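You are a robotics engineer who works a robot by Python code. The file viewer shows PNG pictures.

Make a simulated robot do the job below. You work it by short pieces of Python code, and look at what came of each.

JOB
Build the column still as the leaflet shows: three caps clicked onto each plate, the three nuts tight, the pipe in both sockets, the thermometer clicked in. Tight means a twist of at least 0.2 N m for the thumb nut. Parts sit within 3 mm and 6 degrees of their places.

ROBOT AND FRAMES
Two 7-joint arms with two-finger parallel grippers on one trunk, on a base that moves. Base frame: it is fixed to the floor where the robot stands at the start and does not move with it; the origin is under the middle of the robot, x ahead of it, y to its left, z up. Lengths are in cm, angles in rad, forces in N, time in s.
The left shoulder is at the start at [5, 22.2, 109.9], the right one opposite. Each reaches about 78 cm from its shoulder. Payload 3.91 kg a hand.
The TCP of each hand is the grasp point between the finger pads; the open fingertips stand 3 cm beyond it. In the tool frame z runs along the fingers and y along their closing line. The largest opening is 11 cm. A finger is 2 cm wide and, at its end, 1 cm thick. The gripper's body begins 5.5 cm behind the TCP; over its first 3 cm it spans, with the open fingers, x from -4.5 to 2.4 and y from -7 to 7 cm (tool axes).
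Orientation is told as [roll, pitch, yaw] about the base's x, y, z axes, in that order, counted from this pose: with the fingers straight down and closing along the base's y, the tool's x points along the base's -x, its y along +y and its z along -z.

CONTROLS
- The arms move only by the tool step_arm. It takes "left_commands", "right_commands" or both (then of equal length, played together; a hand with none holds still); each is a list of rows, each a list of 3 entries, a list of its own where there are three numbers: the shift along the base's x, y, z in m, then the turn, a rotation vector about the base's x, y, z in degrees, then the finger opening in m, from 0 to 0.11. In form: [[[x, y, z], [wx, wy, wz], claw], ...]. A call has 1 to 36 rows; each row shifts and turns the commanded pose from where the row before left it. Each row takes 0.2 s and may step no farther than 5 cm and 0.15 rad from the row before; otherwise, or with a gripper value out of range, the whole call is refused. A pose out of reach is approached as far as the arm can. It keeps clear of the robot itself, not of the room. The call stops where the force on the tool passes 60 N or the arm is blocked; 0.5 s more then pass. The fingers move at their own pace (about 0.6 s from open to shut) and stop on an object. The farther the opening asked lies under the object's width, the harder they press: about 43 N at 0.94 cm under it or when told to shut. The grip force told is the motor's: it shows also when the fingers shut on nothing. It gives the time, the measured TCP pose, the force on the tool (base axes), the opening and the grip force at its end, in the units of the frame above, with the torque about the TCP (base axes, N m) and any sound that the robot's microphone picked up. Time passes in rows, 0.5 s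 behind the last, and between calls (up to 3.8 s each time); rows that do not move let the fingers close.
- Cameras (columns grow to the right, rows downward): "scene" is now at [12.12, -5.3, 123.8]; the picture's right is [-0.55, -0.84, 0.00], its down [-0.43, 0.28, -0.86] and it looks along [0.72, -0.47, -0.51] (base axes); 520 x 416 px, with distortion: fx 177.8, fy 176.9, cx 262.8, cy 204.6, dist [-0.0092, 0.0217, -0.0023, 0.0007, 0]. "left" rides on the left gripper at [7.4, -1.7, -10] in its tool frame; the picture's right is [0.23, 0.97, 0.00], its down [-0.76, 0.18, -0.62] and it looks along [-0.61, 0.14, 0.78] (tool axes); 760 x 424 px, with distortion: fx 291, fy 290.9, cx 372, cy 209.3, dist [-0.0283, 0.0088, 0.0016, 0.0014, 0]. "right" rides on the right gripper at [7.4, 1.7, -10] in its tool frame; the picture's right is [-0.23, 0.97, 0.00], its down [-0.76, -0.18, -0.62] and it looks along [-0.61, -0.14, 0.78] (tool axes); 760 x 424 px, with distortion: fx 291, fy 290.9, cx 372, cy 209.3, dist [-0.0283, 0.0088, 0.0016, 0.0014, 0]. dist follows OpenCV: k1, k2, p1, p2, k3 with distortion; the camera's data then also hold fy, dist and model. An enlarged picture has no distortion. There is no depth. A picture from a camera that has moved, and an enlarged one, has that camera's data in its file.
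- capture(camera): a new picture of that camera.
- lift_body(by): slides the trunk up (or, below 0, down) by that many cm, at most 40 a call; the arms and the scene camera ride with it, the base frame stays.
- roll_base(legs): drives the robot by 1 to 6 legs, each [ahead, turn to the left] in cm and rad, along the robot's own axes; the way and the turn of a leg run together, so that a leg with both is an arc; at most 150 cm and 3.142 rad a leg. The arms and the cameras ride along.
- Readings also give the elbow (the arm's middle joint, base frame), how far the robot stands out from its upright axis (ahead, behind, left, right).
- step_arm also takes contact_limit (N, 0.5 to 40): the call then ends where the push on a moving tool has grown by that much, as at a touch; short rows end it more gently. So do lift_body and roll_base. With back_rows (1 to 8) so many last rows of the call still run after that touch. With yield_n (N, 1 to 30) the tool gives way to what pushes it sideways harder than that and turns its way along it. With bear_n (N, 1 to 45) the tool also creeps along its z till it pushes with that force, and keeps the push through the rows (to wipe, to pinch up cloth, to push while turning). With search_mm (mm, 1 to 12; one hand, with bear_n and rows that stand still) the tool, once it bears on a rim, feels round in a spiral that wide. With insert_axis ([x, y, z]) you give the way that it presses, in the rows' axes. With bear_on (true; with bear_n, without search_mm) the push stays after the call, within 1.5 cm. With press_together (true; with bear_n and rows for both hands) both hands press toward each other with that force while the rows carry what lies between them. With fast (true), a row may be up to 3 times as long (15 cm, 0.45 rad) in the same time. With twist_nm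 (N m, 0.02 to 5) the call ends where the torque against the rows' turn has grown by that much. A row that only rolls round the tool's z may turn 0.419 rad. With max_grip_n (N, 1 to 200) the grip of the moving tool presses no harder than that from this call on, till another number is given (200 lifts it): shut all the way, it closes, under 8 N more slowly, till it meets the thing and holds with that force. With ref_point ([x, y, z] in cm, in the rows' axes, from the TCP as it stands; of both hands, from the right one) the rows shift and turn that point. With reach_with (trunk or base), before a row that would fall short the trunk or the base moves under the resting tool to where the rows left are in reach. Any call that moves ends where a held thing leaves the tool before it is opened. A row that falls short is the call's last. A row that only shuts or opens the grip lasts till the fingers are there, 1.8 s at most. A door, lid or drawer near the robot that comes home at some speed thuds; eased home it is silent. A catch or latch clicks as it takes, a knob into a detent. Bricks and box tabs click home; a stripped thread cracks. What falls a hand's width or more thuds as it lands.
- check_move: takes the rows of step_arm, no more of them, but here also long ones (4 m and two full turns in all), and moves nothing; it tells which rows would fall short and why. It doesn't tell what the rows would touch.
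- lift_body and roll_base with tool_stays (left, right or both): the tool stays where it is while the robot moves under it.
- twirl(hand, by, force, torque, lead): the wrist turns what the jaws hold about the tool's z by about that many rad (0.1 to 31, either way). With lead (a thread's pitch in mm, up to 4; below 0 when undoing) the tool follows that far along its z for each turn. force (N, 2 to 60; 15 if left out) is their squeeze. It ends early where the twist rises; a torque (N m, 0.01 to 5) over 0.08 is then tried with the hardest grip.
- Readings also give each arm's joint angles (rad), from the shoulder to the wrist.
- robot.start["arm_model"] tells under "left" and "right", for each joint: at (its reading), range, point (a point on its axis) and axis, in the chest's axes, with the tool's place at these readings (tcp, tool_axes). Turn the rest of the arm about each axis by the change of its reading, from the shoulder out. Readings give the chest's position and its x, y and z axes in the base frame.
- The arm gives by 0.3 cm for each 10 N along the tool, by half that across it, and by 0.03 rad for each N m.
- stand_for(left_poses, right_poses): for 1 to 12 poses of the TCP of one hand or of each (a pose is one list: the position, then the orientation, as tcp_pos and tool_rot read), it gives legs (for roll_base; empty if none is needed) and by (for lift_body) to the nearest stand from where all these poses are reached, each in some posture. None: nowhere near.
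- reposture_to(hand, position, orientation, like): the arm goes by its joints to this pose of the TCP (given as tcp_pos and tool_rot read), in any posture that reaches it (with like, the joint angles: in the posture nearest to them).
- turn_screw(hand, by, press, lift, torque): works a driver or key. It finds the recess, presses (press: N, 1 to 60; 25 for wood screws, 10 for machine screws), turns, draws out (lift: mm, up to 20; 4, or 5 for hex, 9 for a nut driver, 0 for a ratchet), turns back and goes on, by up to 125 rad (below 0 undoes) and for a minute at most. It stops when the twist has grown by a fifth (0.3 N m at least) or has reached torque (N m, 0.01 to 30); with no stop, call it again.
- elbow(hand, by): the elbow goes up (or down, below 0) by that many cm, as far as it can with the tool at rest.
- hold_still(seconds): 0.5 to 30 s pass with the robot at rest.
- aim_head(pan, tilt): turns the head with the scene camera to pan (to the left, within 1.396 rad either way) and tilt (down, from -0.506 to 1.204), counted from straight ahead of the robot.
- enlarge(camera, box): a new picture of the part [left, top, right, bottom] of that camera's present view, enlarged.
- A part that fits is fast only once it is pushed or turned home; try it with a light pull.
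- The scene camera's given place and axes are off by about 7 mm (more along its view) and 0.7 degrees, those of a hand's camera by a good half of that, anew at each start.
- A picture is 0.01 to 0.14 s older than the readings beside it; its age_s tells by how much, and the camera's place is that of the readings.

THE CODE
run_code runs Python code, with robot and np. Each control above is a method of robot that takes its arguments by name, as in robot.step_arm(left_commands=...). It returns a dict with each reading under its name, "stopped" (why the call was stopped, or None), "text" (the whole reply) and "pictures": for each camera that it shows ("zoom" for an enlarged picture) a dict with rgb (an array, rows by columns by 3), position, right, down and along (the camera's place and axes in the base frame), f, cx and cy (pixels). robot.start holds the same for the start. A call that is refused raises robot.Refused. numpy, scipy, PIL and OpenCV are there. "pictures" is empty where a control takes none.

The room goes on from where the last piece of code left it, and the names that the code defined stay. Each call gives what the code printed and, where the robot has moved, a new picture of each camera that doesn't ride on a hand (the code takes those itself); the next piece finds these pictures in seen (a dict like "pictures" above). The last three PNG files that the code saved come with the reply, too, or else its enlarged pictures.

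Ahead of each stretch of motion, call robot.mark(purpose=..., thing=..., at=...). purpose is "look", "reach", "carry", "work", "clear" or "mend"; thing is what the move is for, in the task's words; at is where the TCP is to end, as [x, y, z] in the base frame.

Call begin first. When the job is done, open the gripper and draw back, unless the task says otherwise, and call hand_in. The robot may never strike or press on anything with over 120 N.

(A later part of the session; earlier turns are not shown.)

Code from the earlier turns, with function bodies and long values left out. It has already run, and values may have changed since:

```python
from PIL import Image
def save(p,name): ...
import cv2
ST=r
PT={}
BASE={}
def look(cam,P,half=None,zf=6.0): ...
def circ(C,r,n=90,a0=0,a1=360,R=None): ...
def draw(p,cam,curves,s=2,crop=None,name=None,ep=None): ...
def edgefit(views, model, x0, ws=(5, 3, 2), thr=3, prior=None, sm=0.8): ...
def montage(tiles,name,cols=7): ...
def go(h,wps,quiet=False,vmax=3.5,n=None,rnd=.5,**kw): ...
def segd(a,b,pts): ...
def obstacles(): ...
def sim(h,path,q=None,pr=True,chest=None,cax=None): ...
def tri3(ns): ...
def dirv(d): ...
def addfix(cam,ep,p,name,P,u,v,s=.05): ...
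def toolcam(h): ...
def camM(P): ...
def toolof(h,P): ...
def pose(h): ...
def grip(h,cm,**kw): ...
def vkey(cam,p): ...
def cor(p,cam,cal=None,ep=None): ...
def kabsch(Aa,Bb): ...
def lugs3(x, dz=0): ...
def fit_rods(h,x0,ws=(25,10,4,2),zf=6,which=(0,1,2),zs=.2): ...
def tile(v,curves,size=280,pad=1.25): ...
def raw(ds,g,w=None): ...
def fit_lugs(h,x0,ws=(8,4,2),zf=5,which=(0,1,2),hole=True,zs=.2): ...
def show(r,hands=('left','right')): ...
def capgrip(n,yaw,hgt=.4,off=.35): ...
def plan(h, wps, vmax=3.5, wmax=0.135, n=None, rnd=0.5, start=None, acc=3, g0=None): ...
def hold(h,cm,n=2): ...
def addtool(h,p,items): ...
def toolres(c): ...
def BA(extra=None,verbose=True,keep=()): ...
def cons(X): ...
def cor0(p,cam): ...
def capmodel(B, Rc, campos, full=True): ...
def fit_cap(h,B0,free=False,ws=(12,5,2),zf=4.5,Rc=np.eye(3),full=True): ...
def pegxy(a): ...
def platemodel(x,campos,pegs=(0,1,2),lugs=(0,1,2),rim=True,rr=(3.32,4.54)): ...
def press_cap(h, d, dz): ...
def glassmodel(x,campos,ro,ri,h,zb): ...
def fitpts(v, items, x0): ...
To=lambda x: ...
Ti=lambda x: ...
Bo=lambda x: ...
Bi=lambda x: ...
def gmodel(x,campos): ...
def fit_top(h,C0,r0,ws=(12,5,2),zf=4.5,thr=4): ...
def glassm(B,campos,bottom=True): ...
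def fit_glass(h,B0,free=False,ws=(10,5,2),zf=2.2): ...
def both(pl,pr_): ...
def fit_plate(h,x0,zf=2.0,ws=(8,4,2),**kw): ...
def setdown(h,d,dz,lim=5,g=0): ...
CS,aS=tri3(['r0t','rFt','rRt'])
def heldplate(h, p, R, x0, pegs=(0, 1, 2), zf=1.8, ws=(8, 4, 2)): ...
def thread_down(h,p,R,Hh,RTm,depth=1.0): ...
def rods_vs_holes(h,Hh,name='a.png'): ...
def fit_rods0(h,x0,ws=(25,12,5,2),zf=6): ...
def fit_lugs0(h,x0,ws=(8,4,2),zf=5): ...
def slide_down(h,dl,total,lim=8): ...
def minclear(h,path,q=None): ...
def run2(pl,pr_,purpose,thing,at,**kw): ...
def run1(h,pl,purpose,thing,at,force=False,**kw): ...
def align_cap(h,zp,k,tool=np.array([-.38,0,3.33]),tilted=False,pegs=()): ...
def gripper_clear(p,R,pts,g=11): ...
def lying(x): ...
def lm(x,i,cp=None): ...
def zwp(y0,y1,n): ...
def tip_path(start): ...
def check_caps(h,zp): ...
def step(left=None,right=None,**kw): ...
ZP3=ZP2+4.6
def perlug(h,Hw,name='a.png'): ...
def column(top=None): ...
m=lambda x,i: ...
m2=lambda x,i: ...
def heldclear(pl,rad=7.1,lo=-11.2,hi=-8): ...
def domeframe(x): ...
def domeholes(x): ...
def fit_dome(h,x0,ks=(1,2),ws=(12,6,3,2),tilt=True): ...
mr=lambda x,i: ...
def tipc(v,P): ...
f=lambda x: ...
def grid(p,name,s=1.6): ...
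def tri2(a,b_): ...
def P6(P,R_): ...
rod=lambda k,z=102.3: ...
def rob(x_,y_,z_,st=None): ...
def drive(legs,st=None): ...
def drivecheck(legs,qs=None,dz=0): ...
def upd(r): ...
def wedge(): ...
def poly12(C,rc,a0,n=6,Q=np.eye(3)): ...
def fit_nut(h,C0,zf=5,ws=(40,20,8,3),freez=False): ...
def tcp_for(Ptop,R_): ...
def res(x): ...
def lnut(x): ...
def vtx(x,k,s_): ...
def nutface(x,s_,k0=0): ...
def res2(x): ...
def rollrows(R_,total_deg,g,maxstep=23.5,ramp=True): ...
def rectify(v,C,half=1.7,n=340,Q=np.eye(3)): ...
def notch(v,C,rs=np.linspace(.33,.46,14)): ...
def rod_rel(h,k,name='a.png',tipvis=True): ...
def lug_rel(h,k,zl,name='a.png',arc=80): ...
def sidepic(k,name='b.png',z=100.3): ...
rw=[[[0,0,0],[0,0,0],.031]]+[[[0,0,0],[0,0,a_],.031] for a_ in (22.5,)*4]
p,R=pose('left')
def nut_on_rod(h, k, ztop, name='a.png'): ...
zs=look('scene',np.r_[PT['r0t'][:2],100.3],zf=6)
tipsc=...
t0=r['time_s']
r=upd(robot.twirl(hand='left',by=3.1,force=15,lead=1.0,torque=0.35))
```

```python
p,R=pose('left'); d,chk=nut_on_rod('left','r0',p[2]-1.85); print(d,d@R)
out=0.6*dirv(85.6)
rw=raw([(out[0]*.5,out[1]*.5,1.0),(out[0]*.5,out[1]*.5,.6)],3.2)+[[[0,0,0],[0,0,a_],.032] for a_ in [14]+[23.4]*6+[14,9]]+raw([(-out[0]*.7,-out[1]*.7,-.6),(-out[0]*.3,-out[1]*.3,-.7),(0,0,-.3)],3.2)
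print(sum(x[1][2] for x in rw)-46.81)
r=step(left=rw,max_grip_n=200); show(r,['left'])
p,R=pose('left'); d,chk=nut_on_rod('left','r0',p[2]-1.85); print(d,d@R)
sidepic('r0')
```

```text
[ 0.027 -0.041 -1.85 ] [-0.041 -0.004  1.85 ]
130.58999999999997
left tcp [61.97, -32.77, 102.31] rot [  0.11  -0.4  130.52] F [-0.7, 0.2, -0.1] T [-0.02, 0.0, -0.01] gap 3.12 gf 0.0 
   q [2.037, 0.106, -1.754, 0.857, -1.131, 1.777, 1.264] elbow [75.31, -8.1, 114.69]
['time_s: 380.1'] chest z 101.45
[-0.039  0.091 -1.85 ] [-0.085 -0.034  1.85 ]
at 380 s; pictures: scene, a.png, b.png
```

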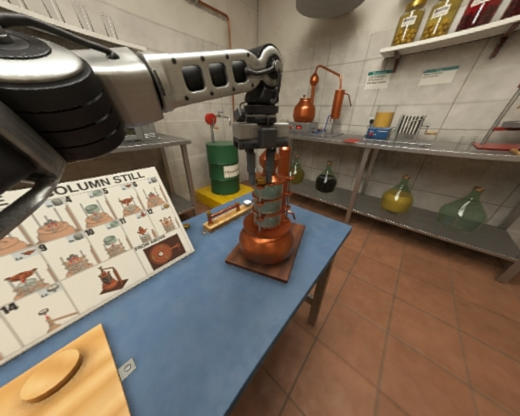

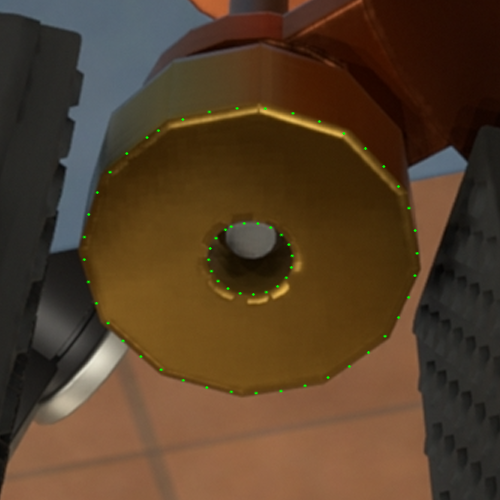

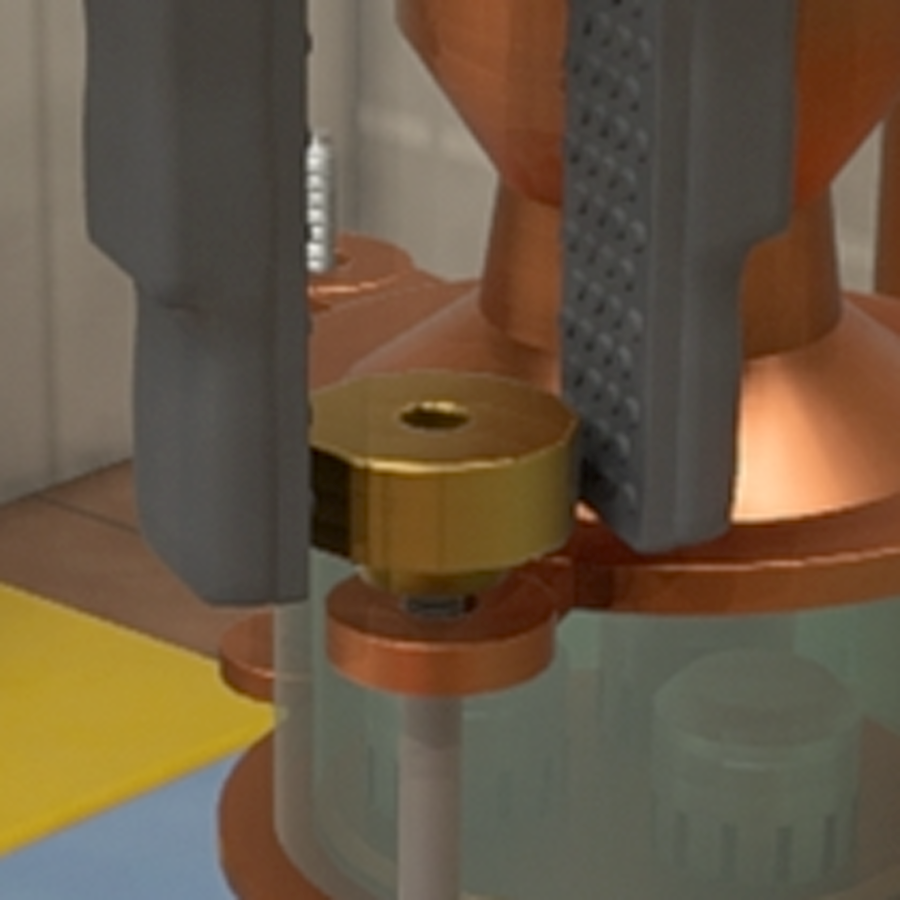

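```python
def strokes(n,shift=(0,0,0),close=2.1,opn=3.0,steps=(22.5,)*4,back=True):
    rw=raw([shift],opn) if np.any(shift) else []
    for i in range(n):
        rw+=[[[0,0,0],[0,0,0],close/100]]+[[[0,0,0],[0,0,-a_],close/100] for a_ in steps]+[[[0,0,0],[0,0,0],opn/100]]
        if back or i<n-1: rw+=[[[0,0,0],[0,0,sum(steps)/4],opn/100]]*4
    return rw
t0=ST['time_s']
r=step(left=strokes(3,(-.02,.05,-.03)),twist_nm=0.12); show(r,['left']); print(r['time_s']-t0)
p,R=pose('left'); d,chk=nut_on_rod('left','r0',p[2]-1.85); print(d,d@R)
sidepic('r0')
```

```text
left tcp [61.99, -32.75, 102.27] rot [  0.23  -0.29 130.52] F [0.5, -0.1, 0.4] T [0.02, 0.01, 0.0] gap 3.03 gf 0.2 
   q [2.051, 0.108, -1.784, 0.864, -1.103, 1.763, 1.262] elbow [75.35, -7.81, 114.92]
['time_s: 388.8'] chest z 101.67
8.699999999999989
[-0.045  0.052 -1.85 ] [-0.063 -0.004  1.85 ]
at 389 s; pictures: scene, a.png, b.png
```

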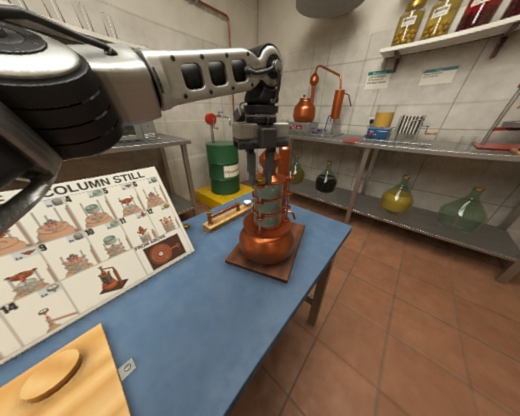

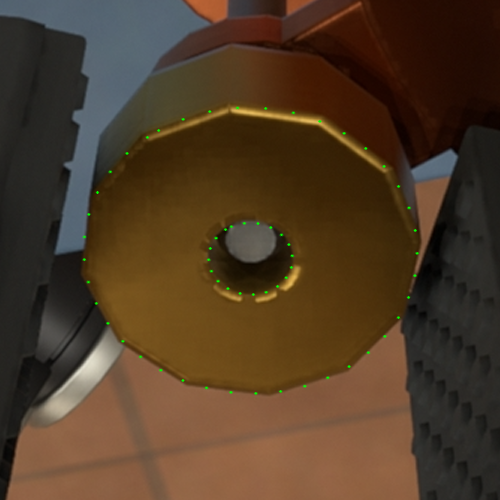

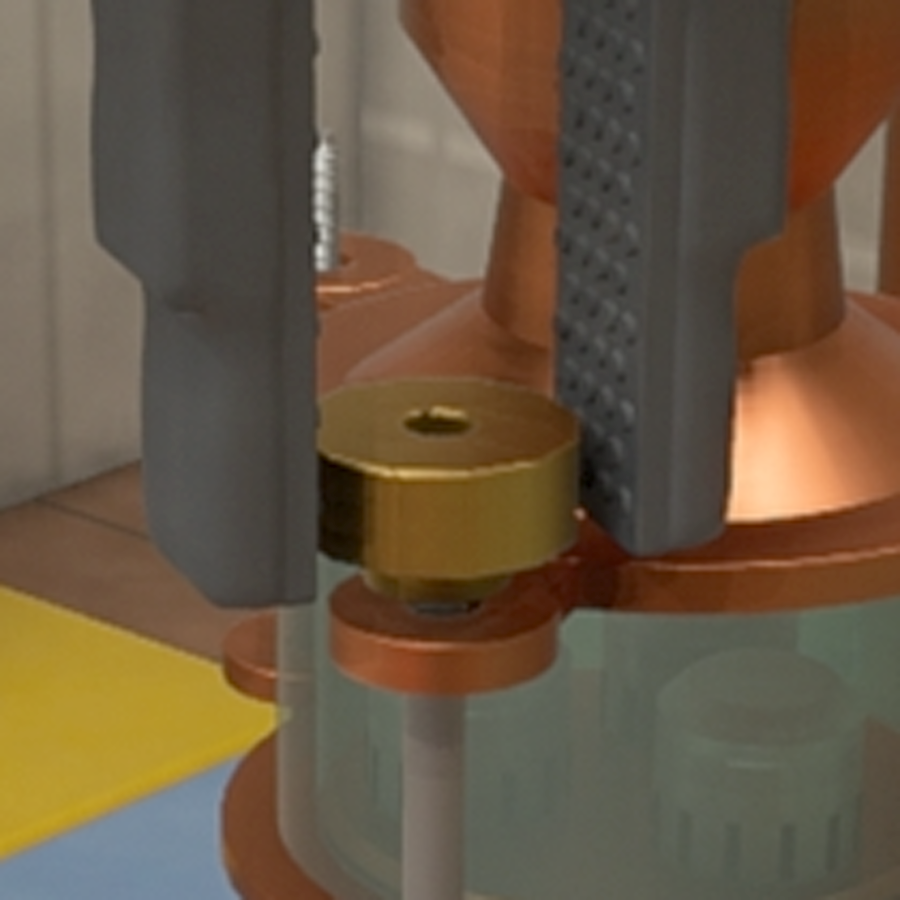

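```python
for i in range(2):
    r=step(left=strokes(3,(0,0,-.06)),twist_nm=0.12); show(r,['left'])
    if r['stopped']: break
p,R=pose('left'); d,chk=nut_on_rod('left','r0',p[2]-1.85); print(d,d@R)
sidepic('r0')
```

```text
left tcp [62.1, -32.77, 102.32] rot [  0.23  -0.4  130.52] F [0.2, -0.5, 0.2] T [-0.04, -0.01, 0.0] gap 2.98 gf 0.0 
   q [2.044, 0.112, -1.772, 0.867, -1.114, 1.765, 1.264] elbow [75.36, -8.01, 114.47]
['time_s: 397.0'] chest z 101.72
left tcp [61.98, -32.77, 102.25] rot [  0.06  -0.11 130.52] F [-0.5, -0.4, 0.4] T [-0.05, -0.02, 0.02] gap 2.98 gf 0.1 
   q [2.028, 0.113, -1.747, 0.876, -1.141, 1.772, 1.274] elbow [75.42, -8.15, 114.76]
['time_s: 405.0'] chest z 101.88
[ 0.02   0.049 -1.85 ] [-0.021 -0.047  1.85 ]
at 405 s; pictures: scene, a.png, b.png
```

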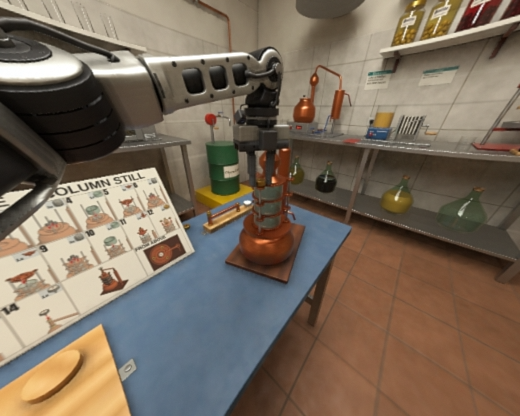

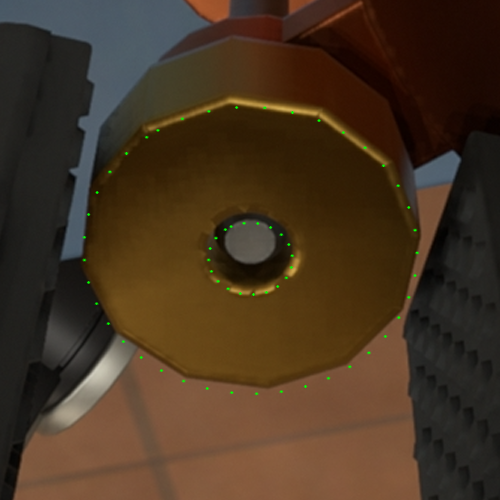

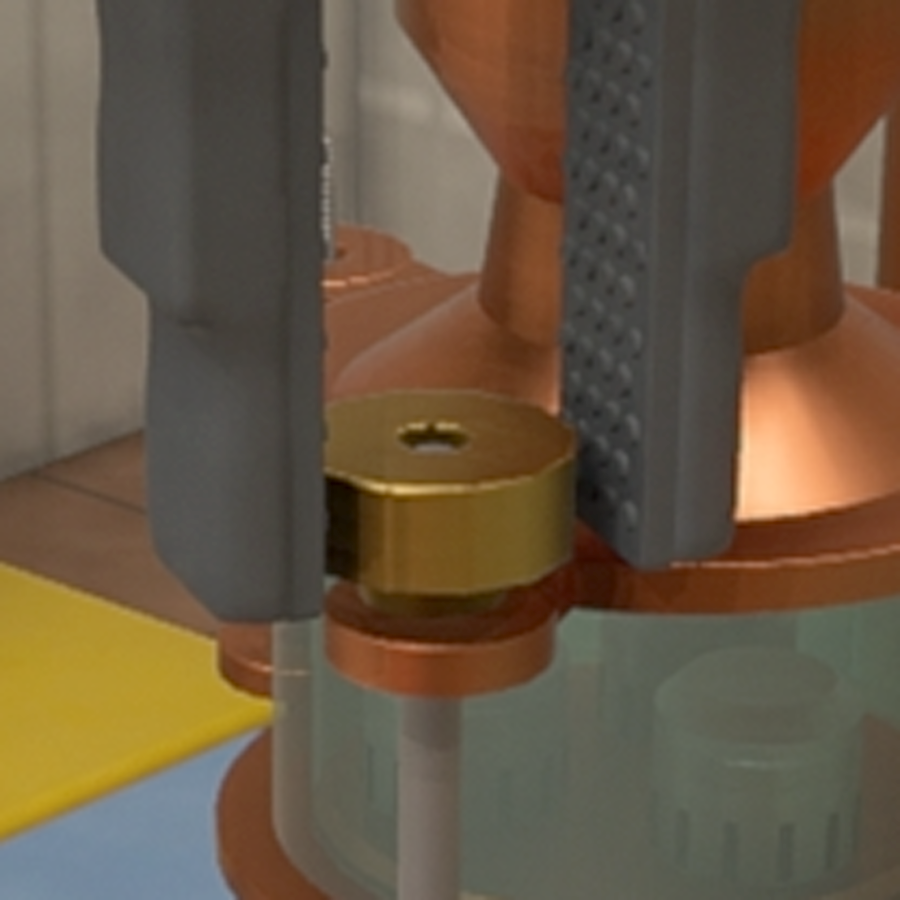

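```python
r=step(left=strokes(2,(0,0,-.04),steps=(11.25,)*8),twist_nm=0.1); show(r,['left'])
sidepic('r0'); save(look('left',np.r_[PT['r0t'][:2],100],zf=3),'a.png')
```

```text
left tcp [61.96, -32.79, 102.22] rot [ -0.06  -0.11 130.52] F [1.0, 0.2, 0.0] T [0.0, -0.02, 0.01] gap 2.97 gf 0.1 
   q [2.033, 0.11, -1.752, 0.866, -1.138, 1.773, 1.267] elbow [75.41, -7.93, 114.7]
['time_s: 412.5'] chest z 101.61
at 412 s; pictures: scene, b.png, a.png
```

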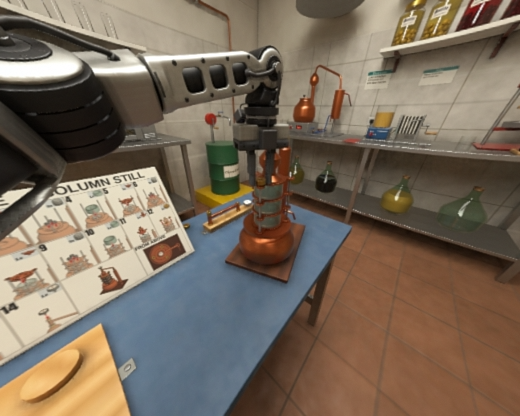

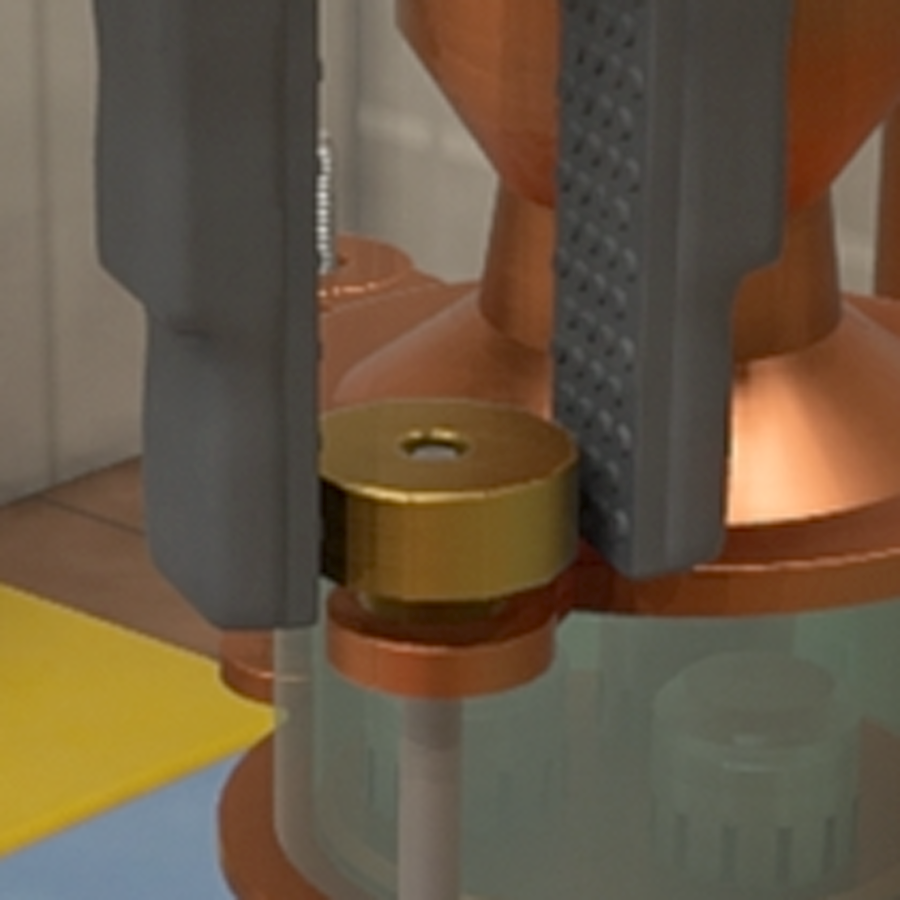

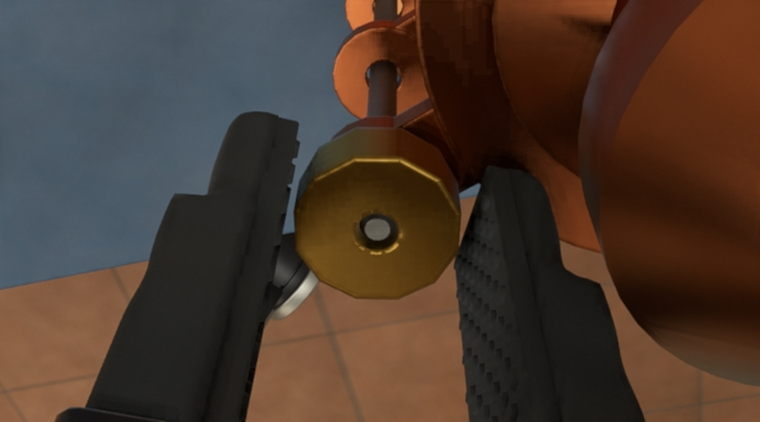

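```python
r=step(left=strokes(2,(0,0,0),steps=(11.25,)*8),twist_nm=0.1); show(r,['left'])
sidepic('r0'); save(look('scene',np.r_[CS[:2],100],zf=6),'a.png')
```

```text
left tcp [61.98, -32.75, 102.23] rot [  0.    -0.34 130.52] F [-0.5, -0.4, 0.0] T [0.0, -0.01, -0.02] gap 3.02 gf 0.0 
   q [2.026, 0.113, -1.742, 0.871, -1.143, 1.777, 1.271] elbow [75.81, -7.91, 114.4]
['time_s: 419.7'] chest z 101.78
at 420 s; pictures: scene, b.png, a.png
```

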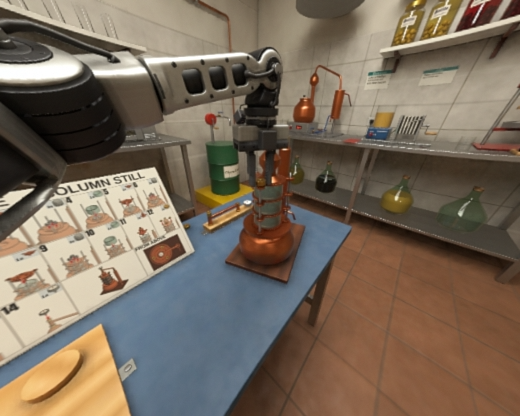

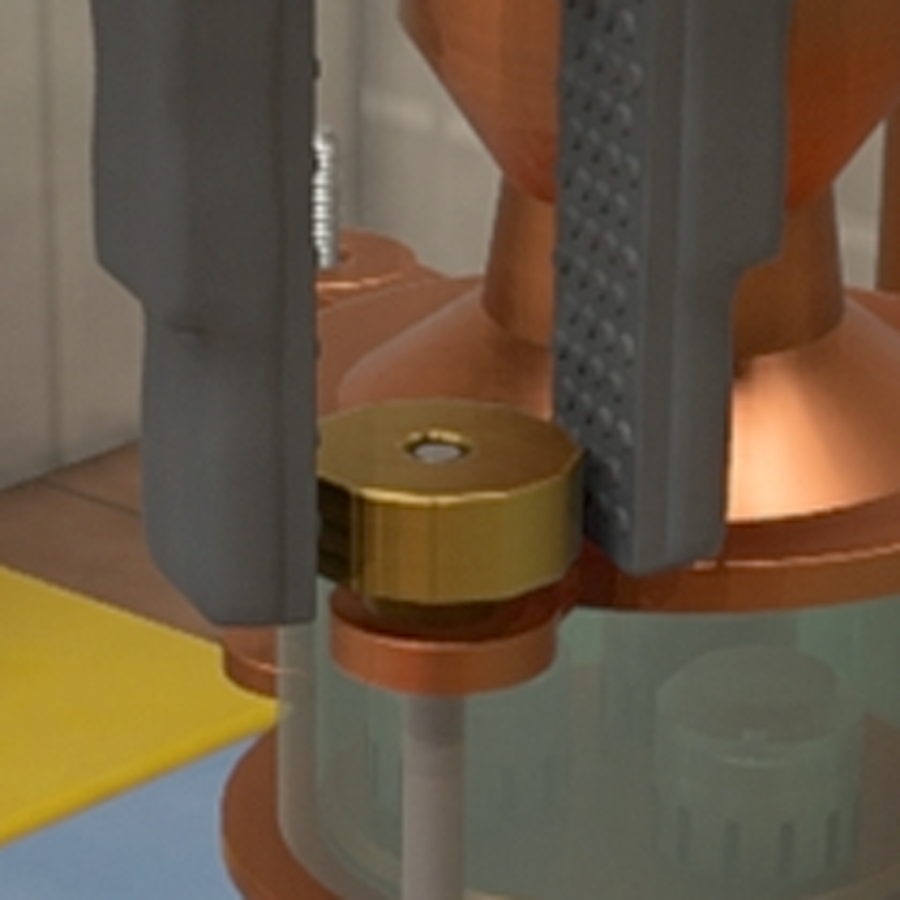

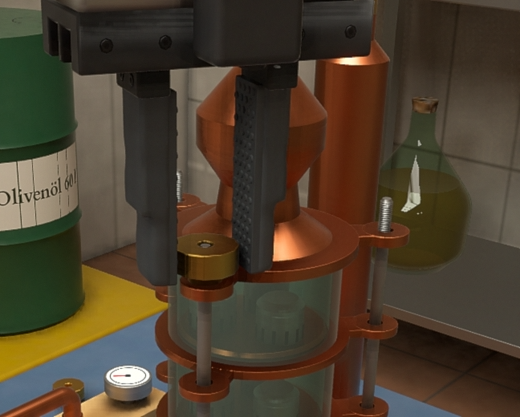

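```python
r=step(left=strokes(2,(0,0,-.03),steps=(11.25,)*8),twist_nm=0.1); show(r,['left'])
sidepic('r0'); save(look('scene',np.r_[CS[:2],100],zf=6),'a.png')
```

```text
left tcp [61.92, -32.76, 102.21] rot [  0.06  -0.23 130.52] F [-0.3, -0.8, -0.1] T [0.03, 0.0, -0.04] gap 3.07 gf 0.0 
   q [2.03, 0.112, -1.745, 0.869, -1.14, 1.775, 1.272] elbow [75.41, -7.95, 114.39]
['time_s: 426.9'] chest z 101.64
at 427 s; pictures: scene, b.png, a.png
```

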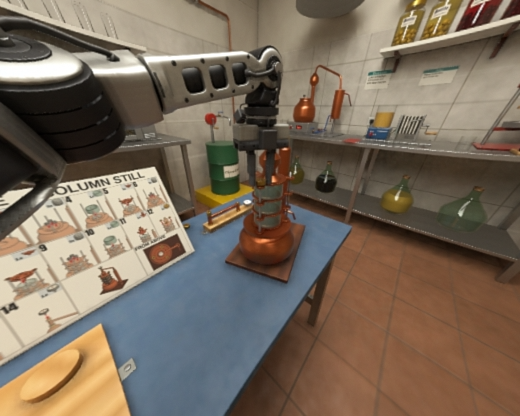

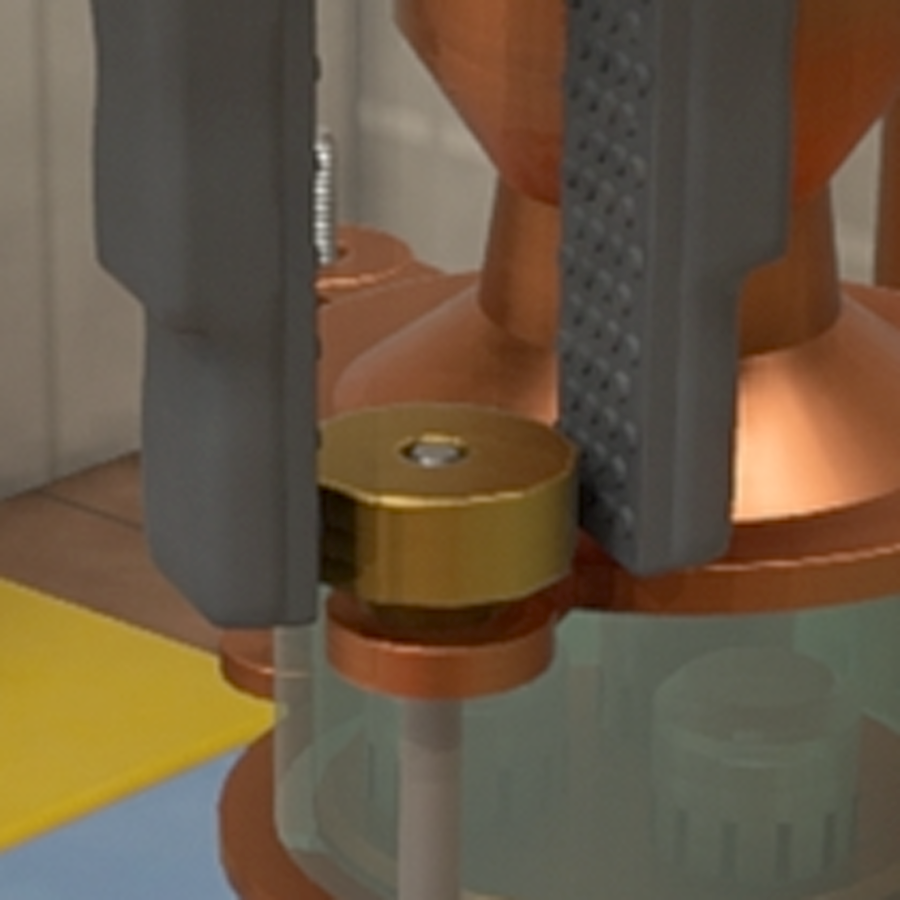

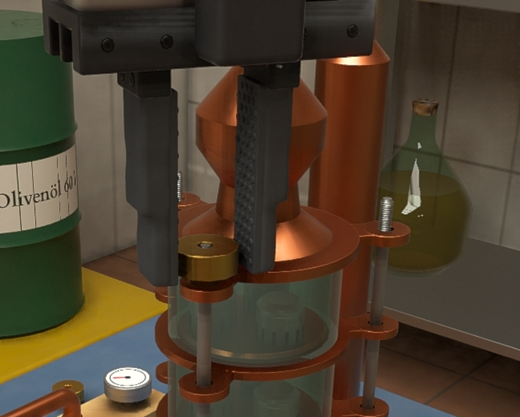

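```python
zs=look('scene',np.r_[CS[:2],98],zf=6); zc=cor(zs,'scene')
im=zs['rgb']; Image.fromarray(cv2.resize(im[120:400,130:440],None,fx=4,fy=4,interpolation=cv2.INTER_CUBIC)).save('a.png')
out={}
for k in ('rR','r0'):
    for z_,nm in ((98.78,'dome'),(ZP3,'p3')):
        L0=np.r_[PT[k+'t'][:2],z_]; cd=np.arctan2(*(zc['position']-L0)[[1,0]]); a_=cd+np.radians(np.linspace(-70,70,40)); side=np.array([-np.sin(cd),np.cos(cd),0])
        mm=lambda x,i:[L0+side*x[0]+[0,0,x[1]-dz]+1.08*np.c_[np.cos(a_),np.sin(a_),0*a_] for dz in (0,.4)]+[L0+side*x[0]+[0,0,x[1]-.2]+s_*side*1.08+np.linspace(-.12,.12,8)[:,None]*[0,0,1] for s_ in (-1,1)]
        x,e,n=edgefit([zc],mm,[0,0.],ws=(7,4,2),thr=3); out[k,nm]=x; print(k,nm,x,e)
    print(k,'dome above nominal',out[k,'dome'][1]-out[k,'p3'][1])
save(BASE['left'],'b.png')
```

```text
rR dome [-0.074 -0.009] 0.41
rR p3 [-0.155 -0.028] 0.34
rR dome above nominal 0.018824544485441436
r0 dome [-0.088 -0.073] 0.37
r0 p3 [-0.135 -0.008] 0.26
r0 dome above nominal -0.06510440309886803
at 427 s; pictures: a.png, b.png
```

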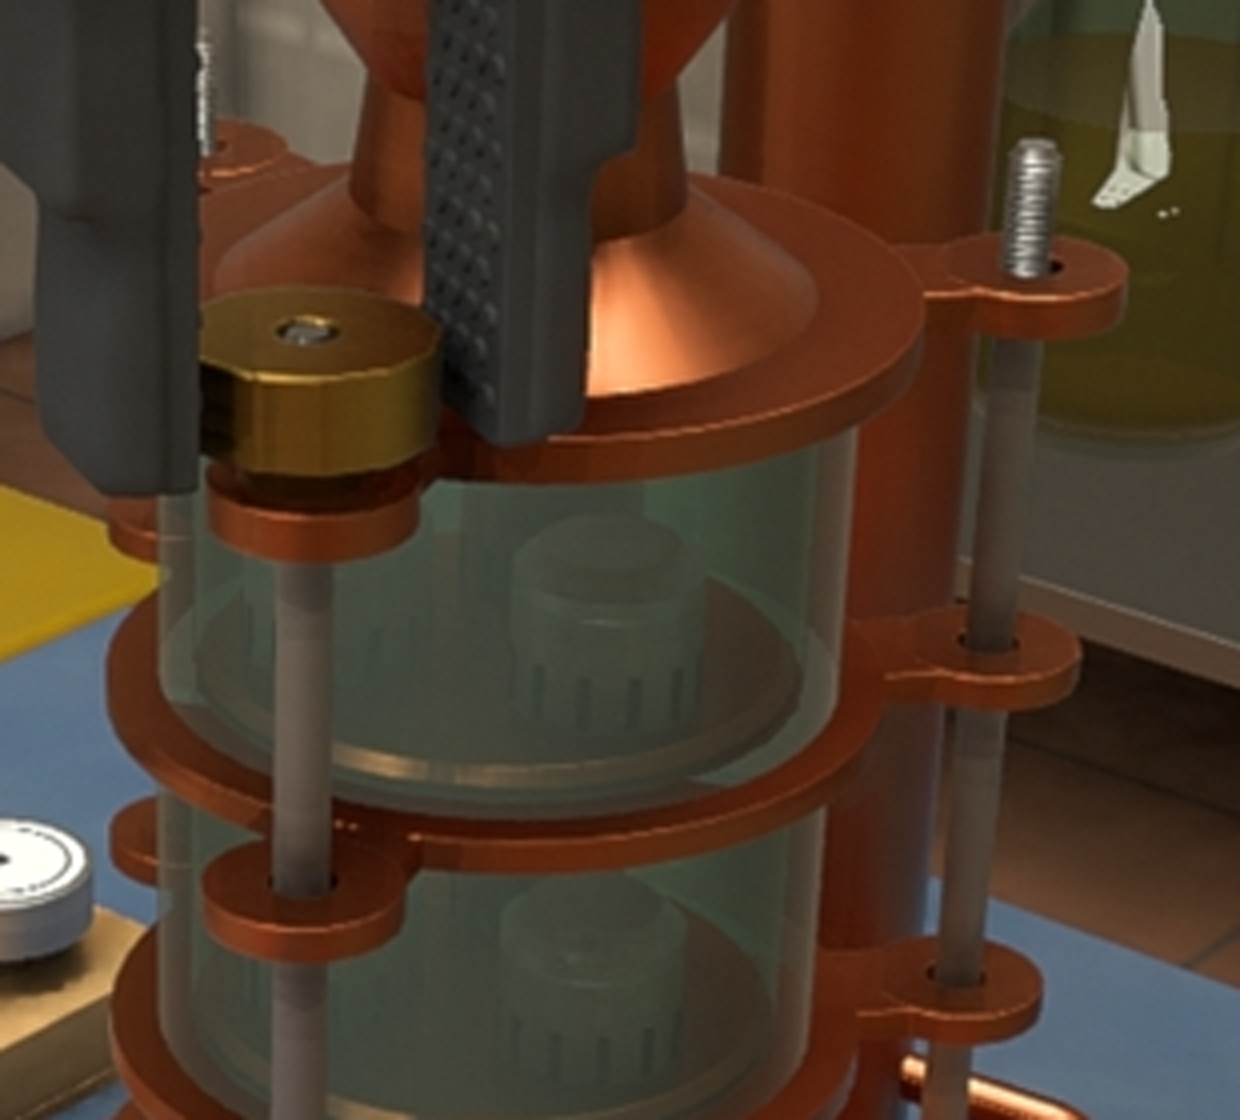

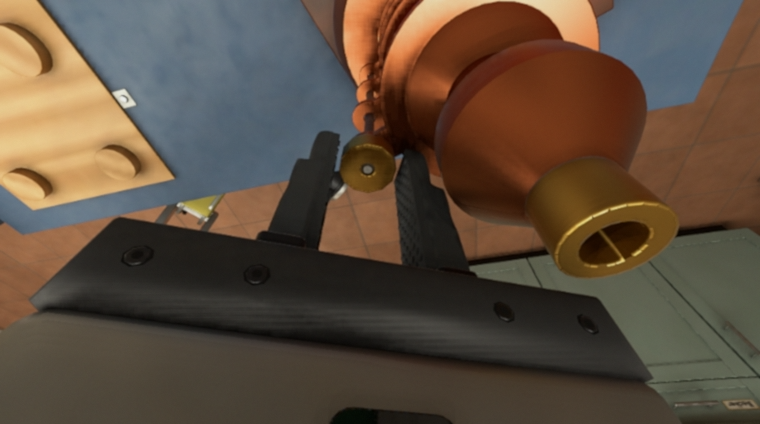

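```python
rw=[[[0,0,0],[0,0,0],.018]]+[[[0,0,0],[0,0,-7.5],.018]]*12+[[[0,0,0],[0,0,0],.018]]*2
r=step(left=rw,twist_nm=0.15); show(r,['left'])
def tilt_check(ks=('rR','r0'),name='a.png'):
    zs=look('scene',np.r_[CS[:2],98],zf=6*min(1,np.linalg.norm(np.array(BASE['scene']['position'])-np.r_[CS[:2],98])/48)); zc=cor(zs,'scene'); out={}
    Image.fromarray(cv2.resize(zs['rgb'],None,fx=2.5,fy=2.5,interpolation=cv2.INTER_CUBIC)).save(name)
    for k in ks:
        for z_,nm in ((98.78,'dome'),(ZP3,'p3')):
            L0=np.r_[PT[k+'t'][:2],z_]; cd=np.arctan2(*(zc['position']-L0)[[1,0]]); a_=cd+np.radians(np.linspace(-70,70,40)); side=np.array([-np.sin(cd),np.cos(cd),0])
            mm=lambda x,i:[L0+side*x[0]+[0,0,x[1]-dz]+1.08*np.c_[np.cos(a_),np.sin(a_),0*a_] for dz in (0,.4)]+[L0+side*x[0]+[0,0,x[1]-.2]+s_*side*1.08+np.linspace(-.12,.12,8)[:,None]*[0,0,1] for s_ in (-1,1)]
            x,e,n=edgefit([zc],mm,[0,0.],ws=(7,4,2),thr=3); out[k,nm]=x
        print(k,'dome above nominal',round(out[k,'dome'][1]-out[k,'p3'][1],3),out[k,'p3'])
tilt_check(); save(look('left',np.r_[PT['r0t'][:2],100],zf=4),'b.png')
```

```text
left tcp [62.08, -32.83, 102.18] rot [ 0.   -0.34 40.57] F [-0.5, -0.7, 0.7] T [-0.02, 0.01, 0.01] gap 2.48 gf 25.5 
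   q [1.972, 0.115, -1.613, 0.866, -1.265, 1.836, -0.279] elbow [75.68, -8.56, 113.06]
['time_s: 430.3', 'left_mean force: [-0.11, -0.67, 0.52]', 'right_mean force: [-0.02, 0.19, -0.2]'] chest z 101.64
rR dome above nominal 0.099 [-0.159 -0.03 ]
r0 dome above nominal -0.106 [-0.136 -0.01 ]
at 430 s; pictures: scene, a.png, b.png
```

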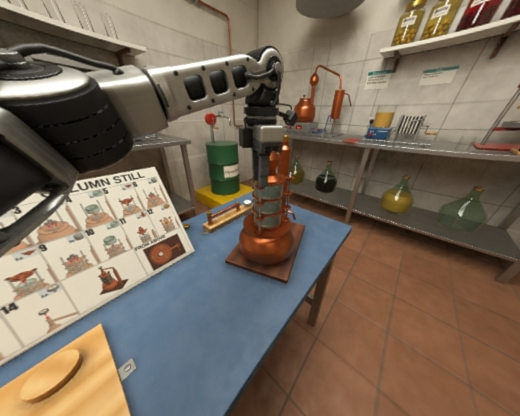

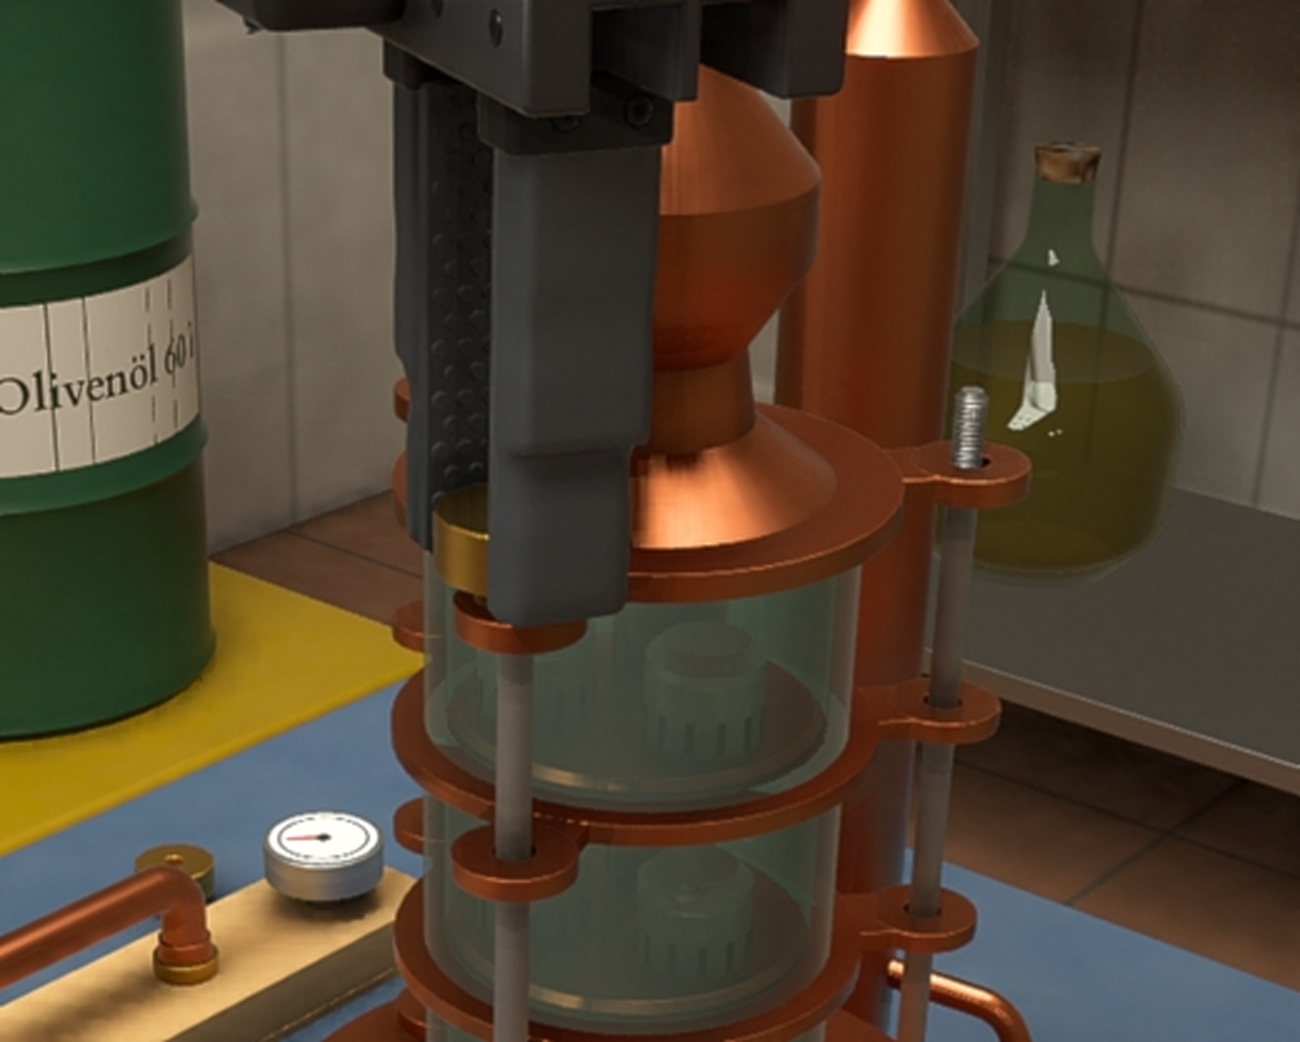

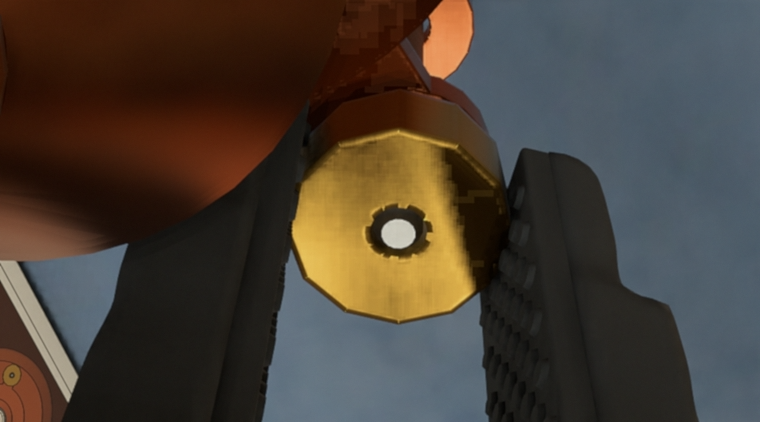

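```python
robot.mark(purpose='mend',thing='thumb nut',at=[float(x) for x in ST['left_tcp_pos']])
Z3=[0,0,0]
rw=[[Z3,[0,0,22.5],.018]]*4+[[Z3,Z3,.03]]+[[Z3,[0,0,-22.5],.03]]*4+[[Z3,Z3,.021]]+[[Z3,[0,0,22.5],.021]]*4+[[Z3,Z3,.032]]
r=step(left=rw); show(r,['left'])
tilt_check(); sidepic('r0')
```

```text
left tcp [62.06, -32.85, 102.17] rot [  0.23  -0.17 130.52] F [0.5, -0.2, -0.5] T [-0.02, 0.01, 0.01] gap 3.19 gf 0.0 
   q [2.03, 0.117, -1.747, 0.876, -1.14, 1.77, 1.271] elbow [75.76, -8.17, 114.47]
['time_s: 434.5'] chest z 101.69
rR dome above nominal 0.014 [-0.149 -0.028]
r0 dome above nominal -0.063 [-0.151 -0.001]
at 435 s; pictures: scene, a.png, b.png
```

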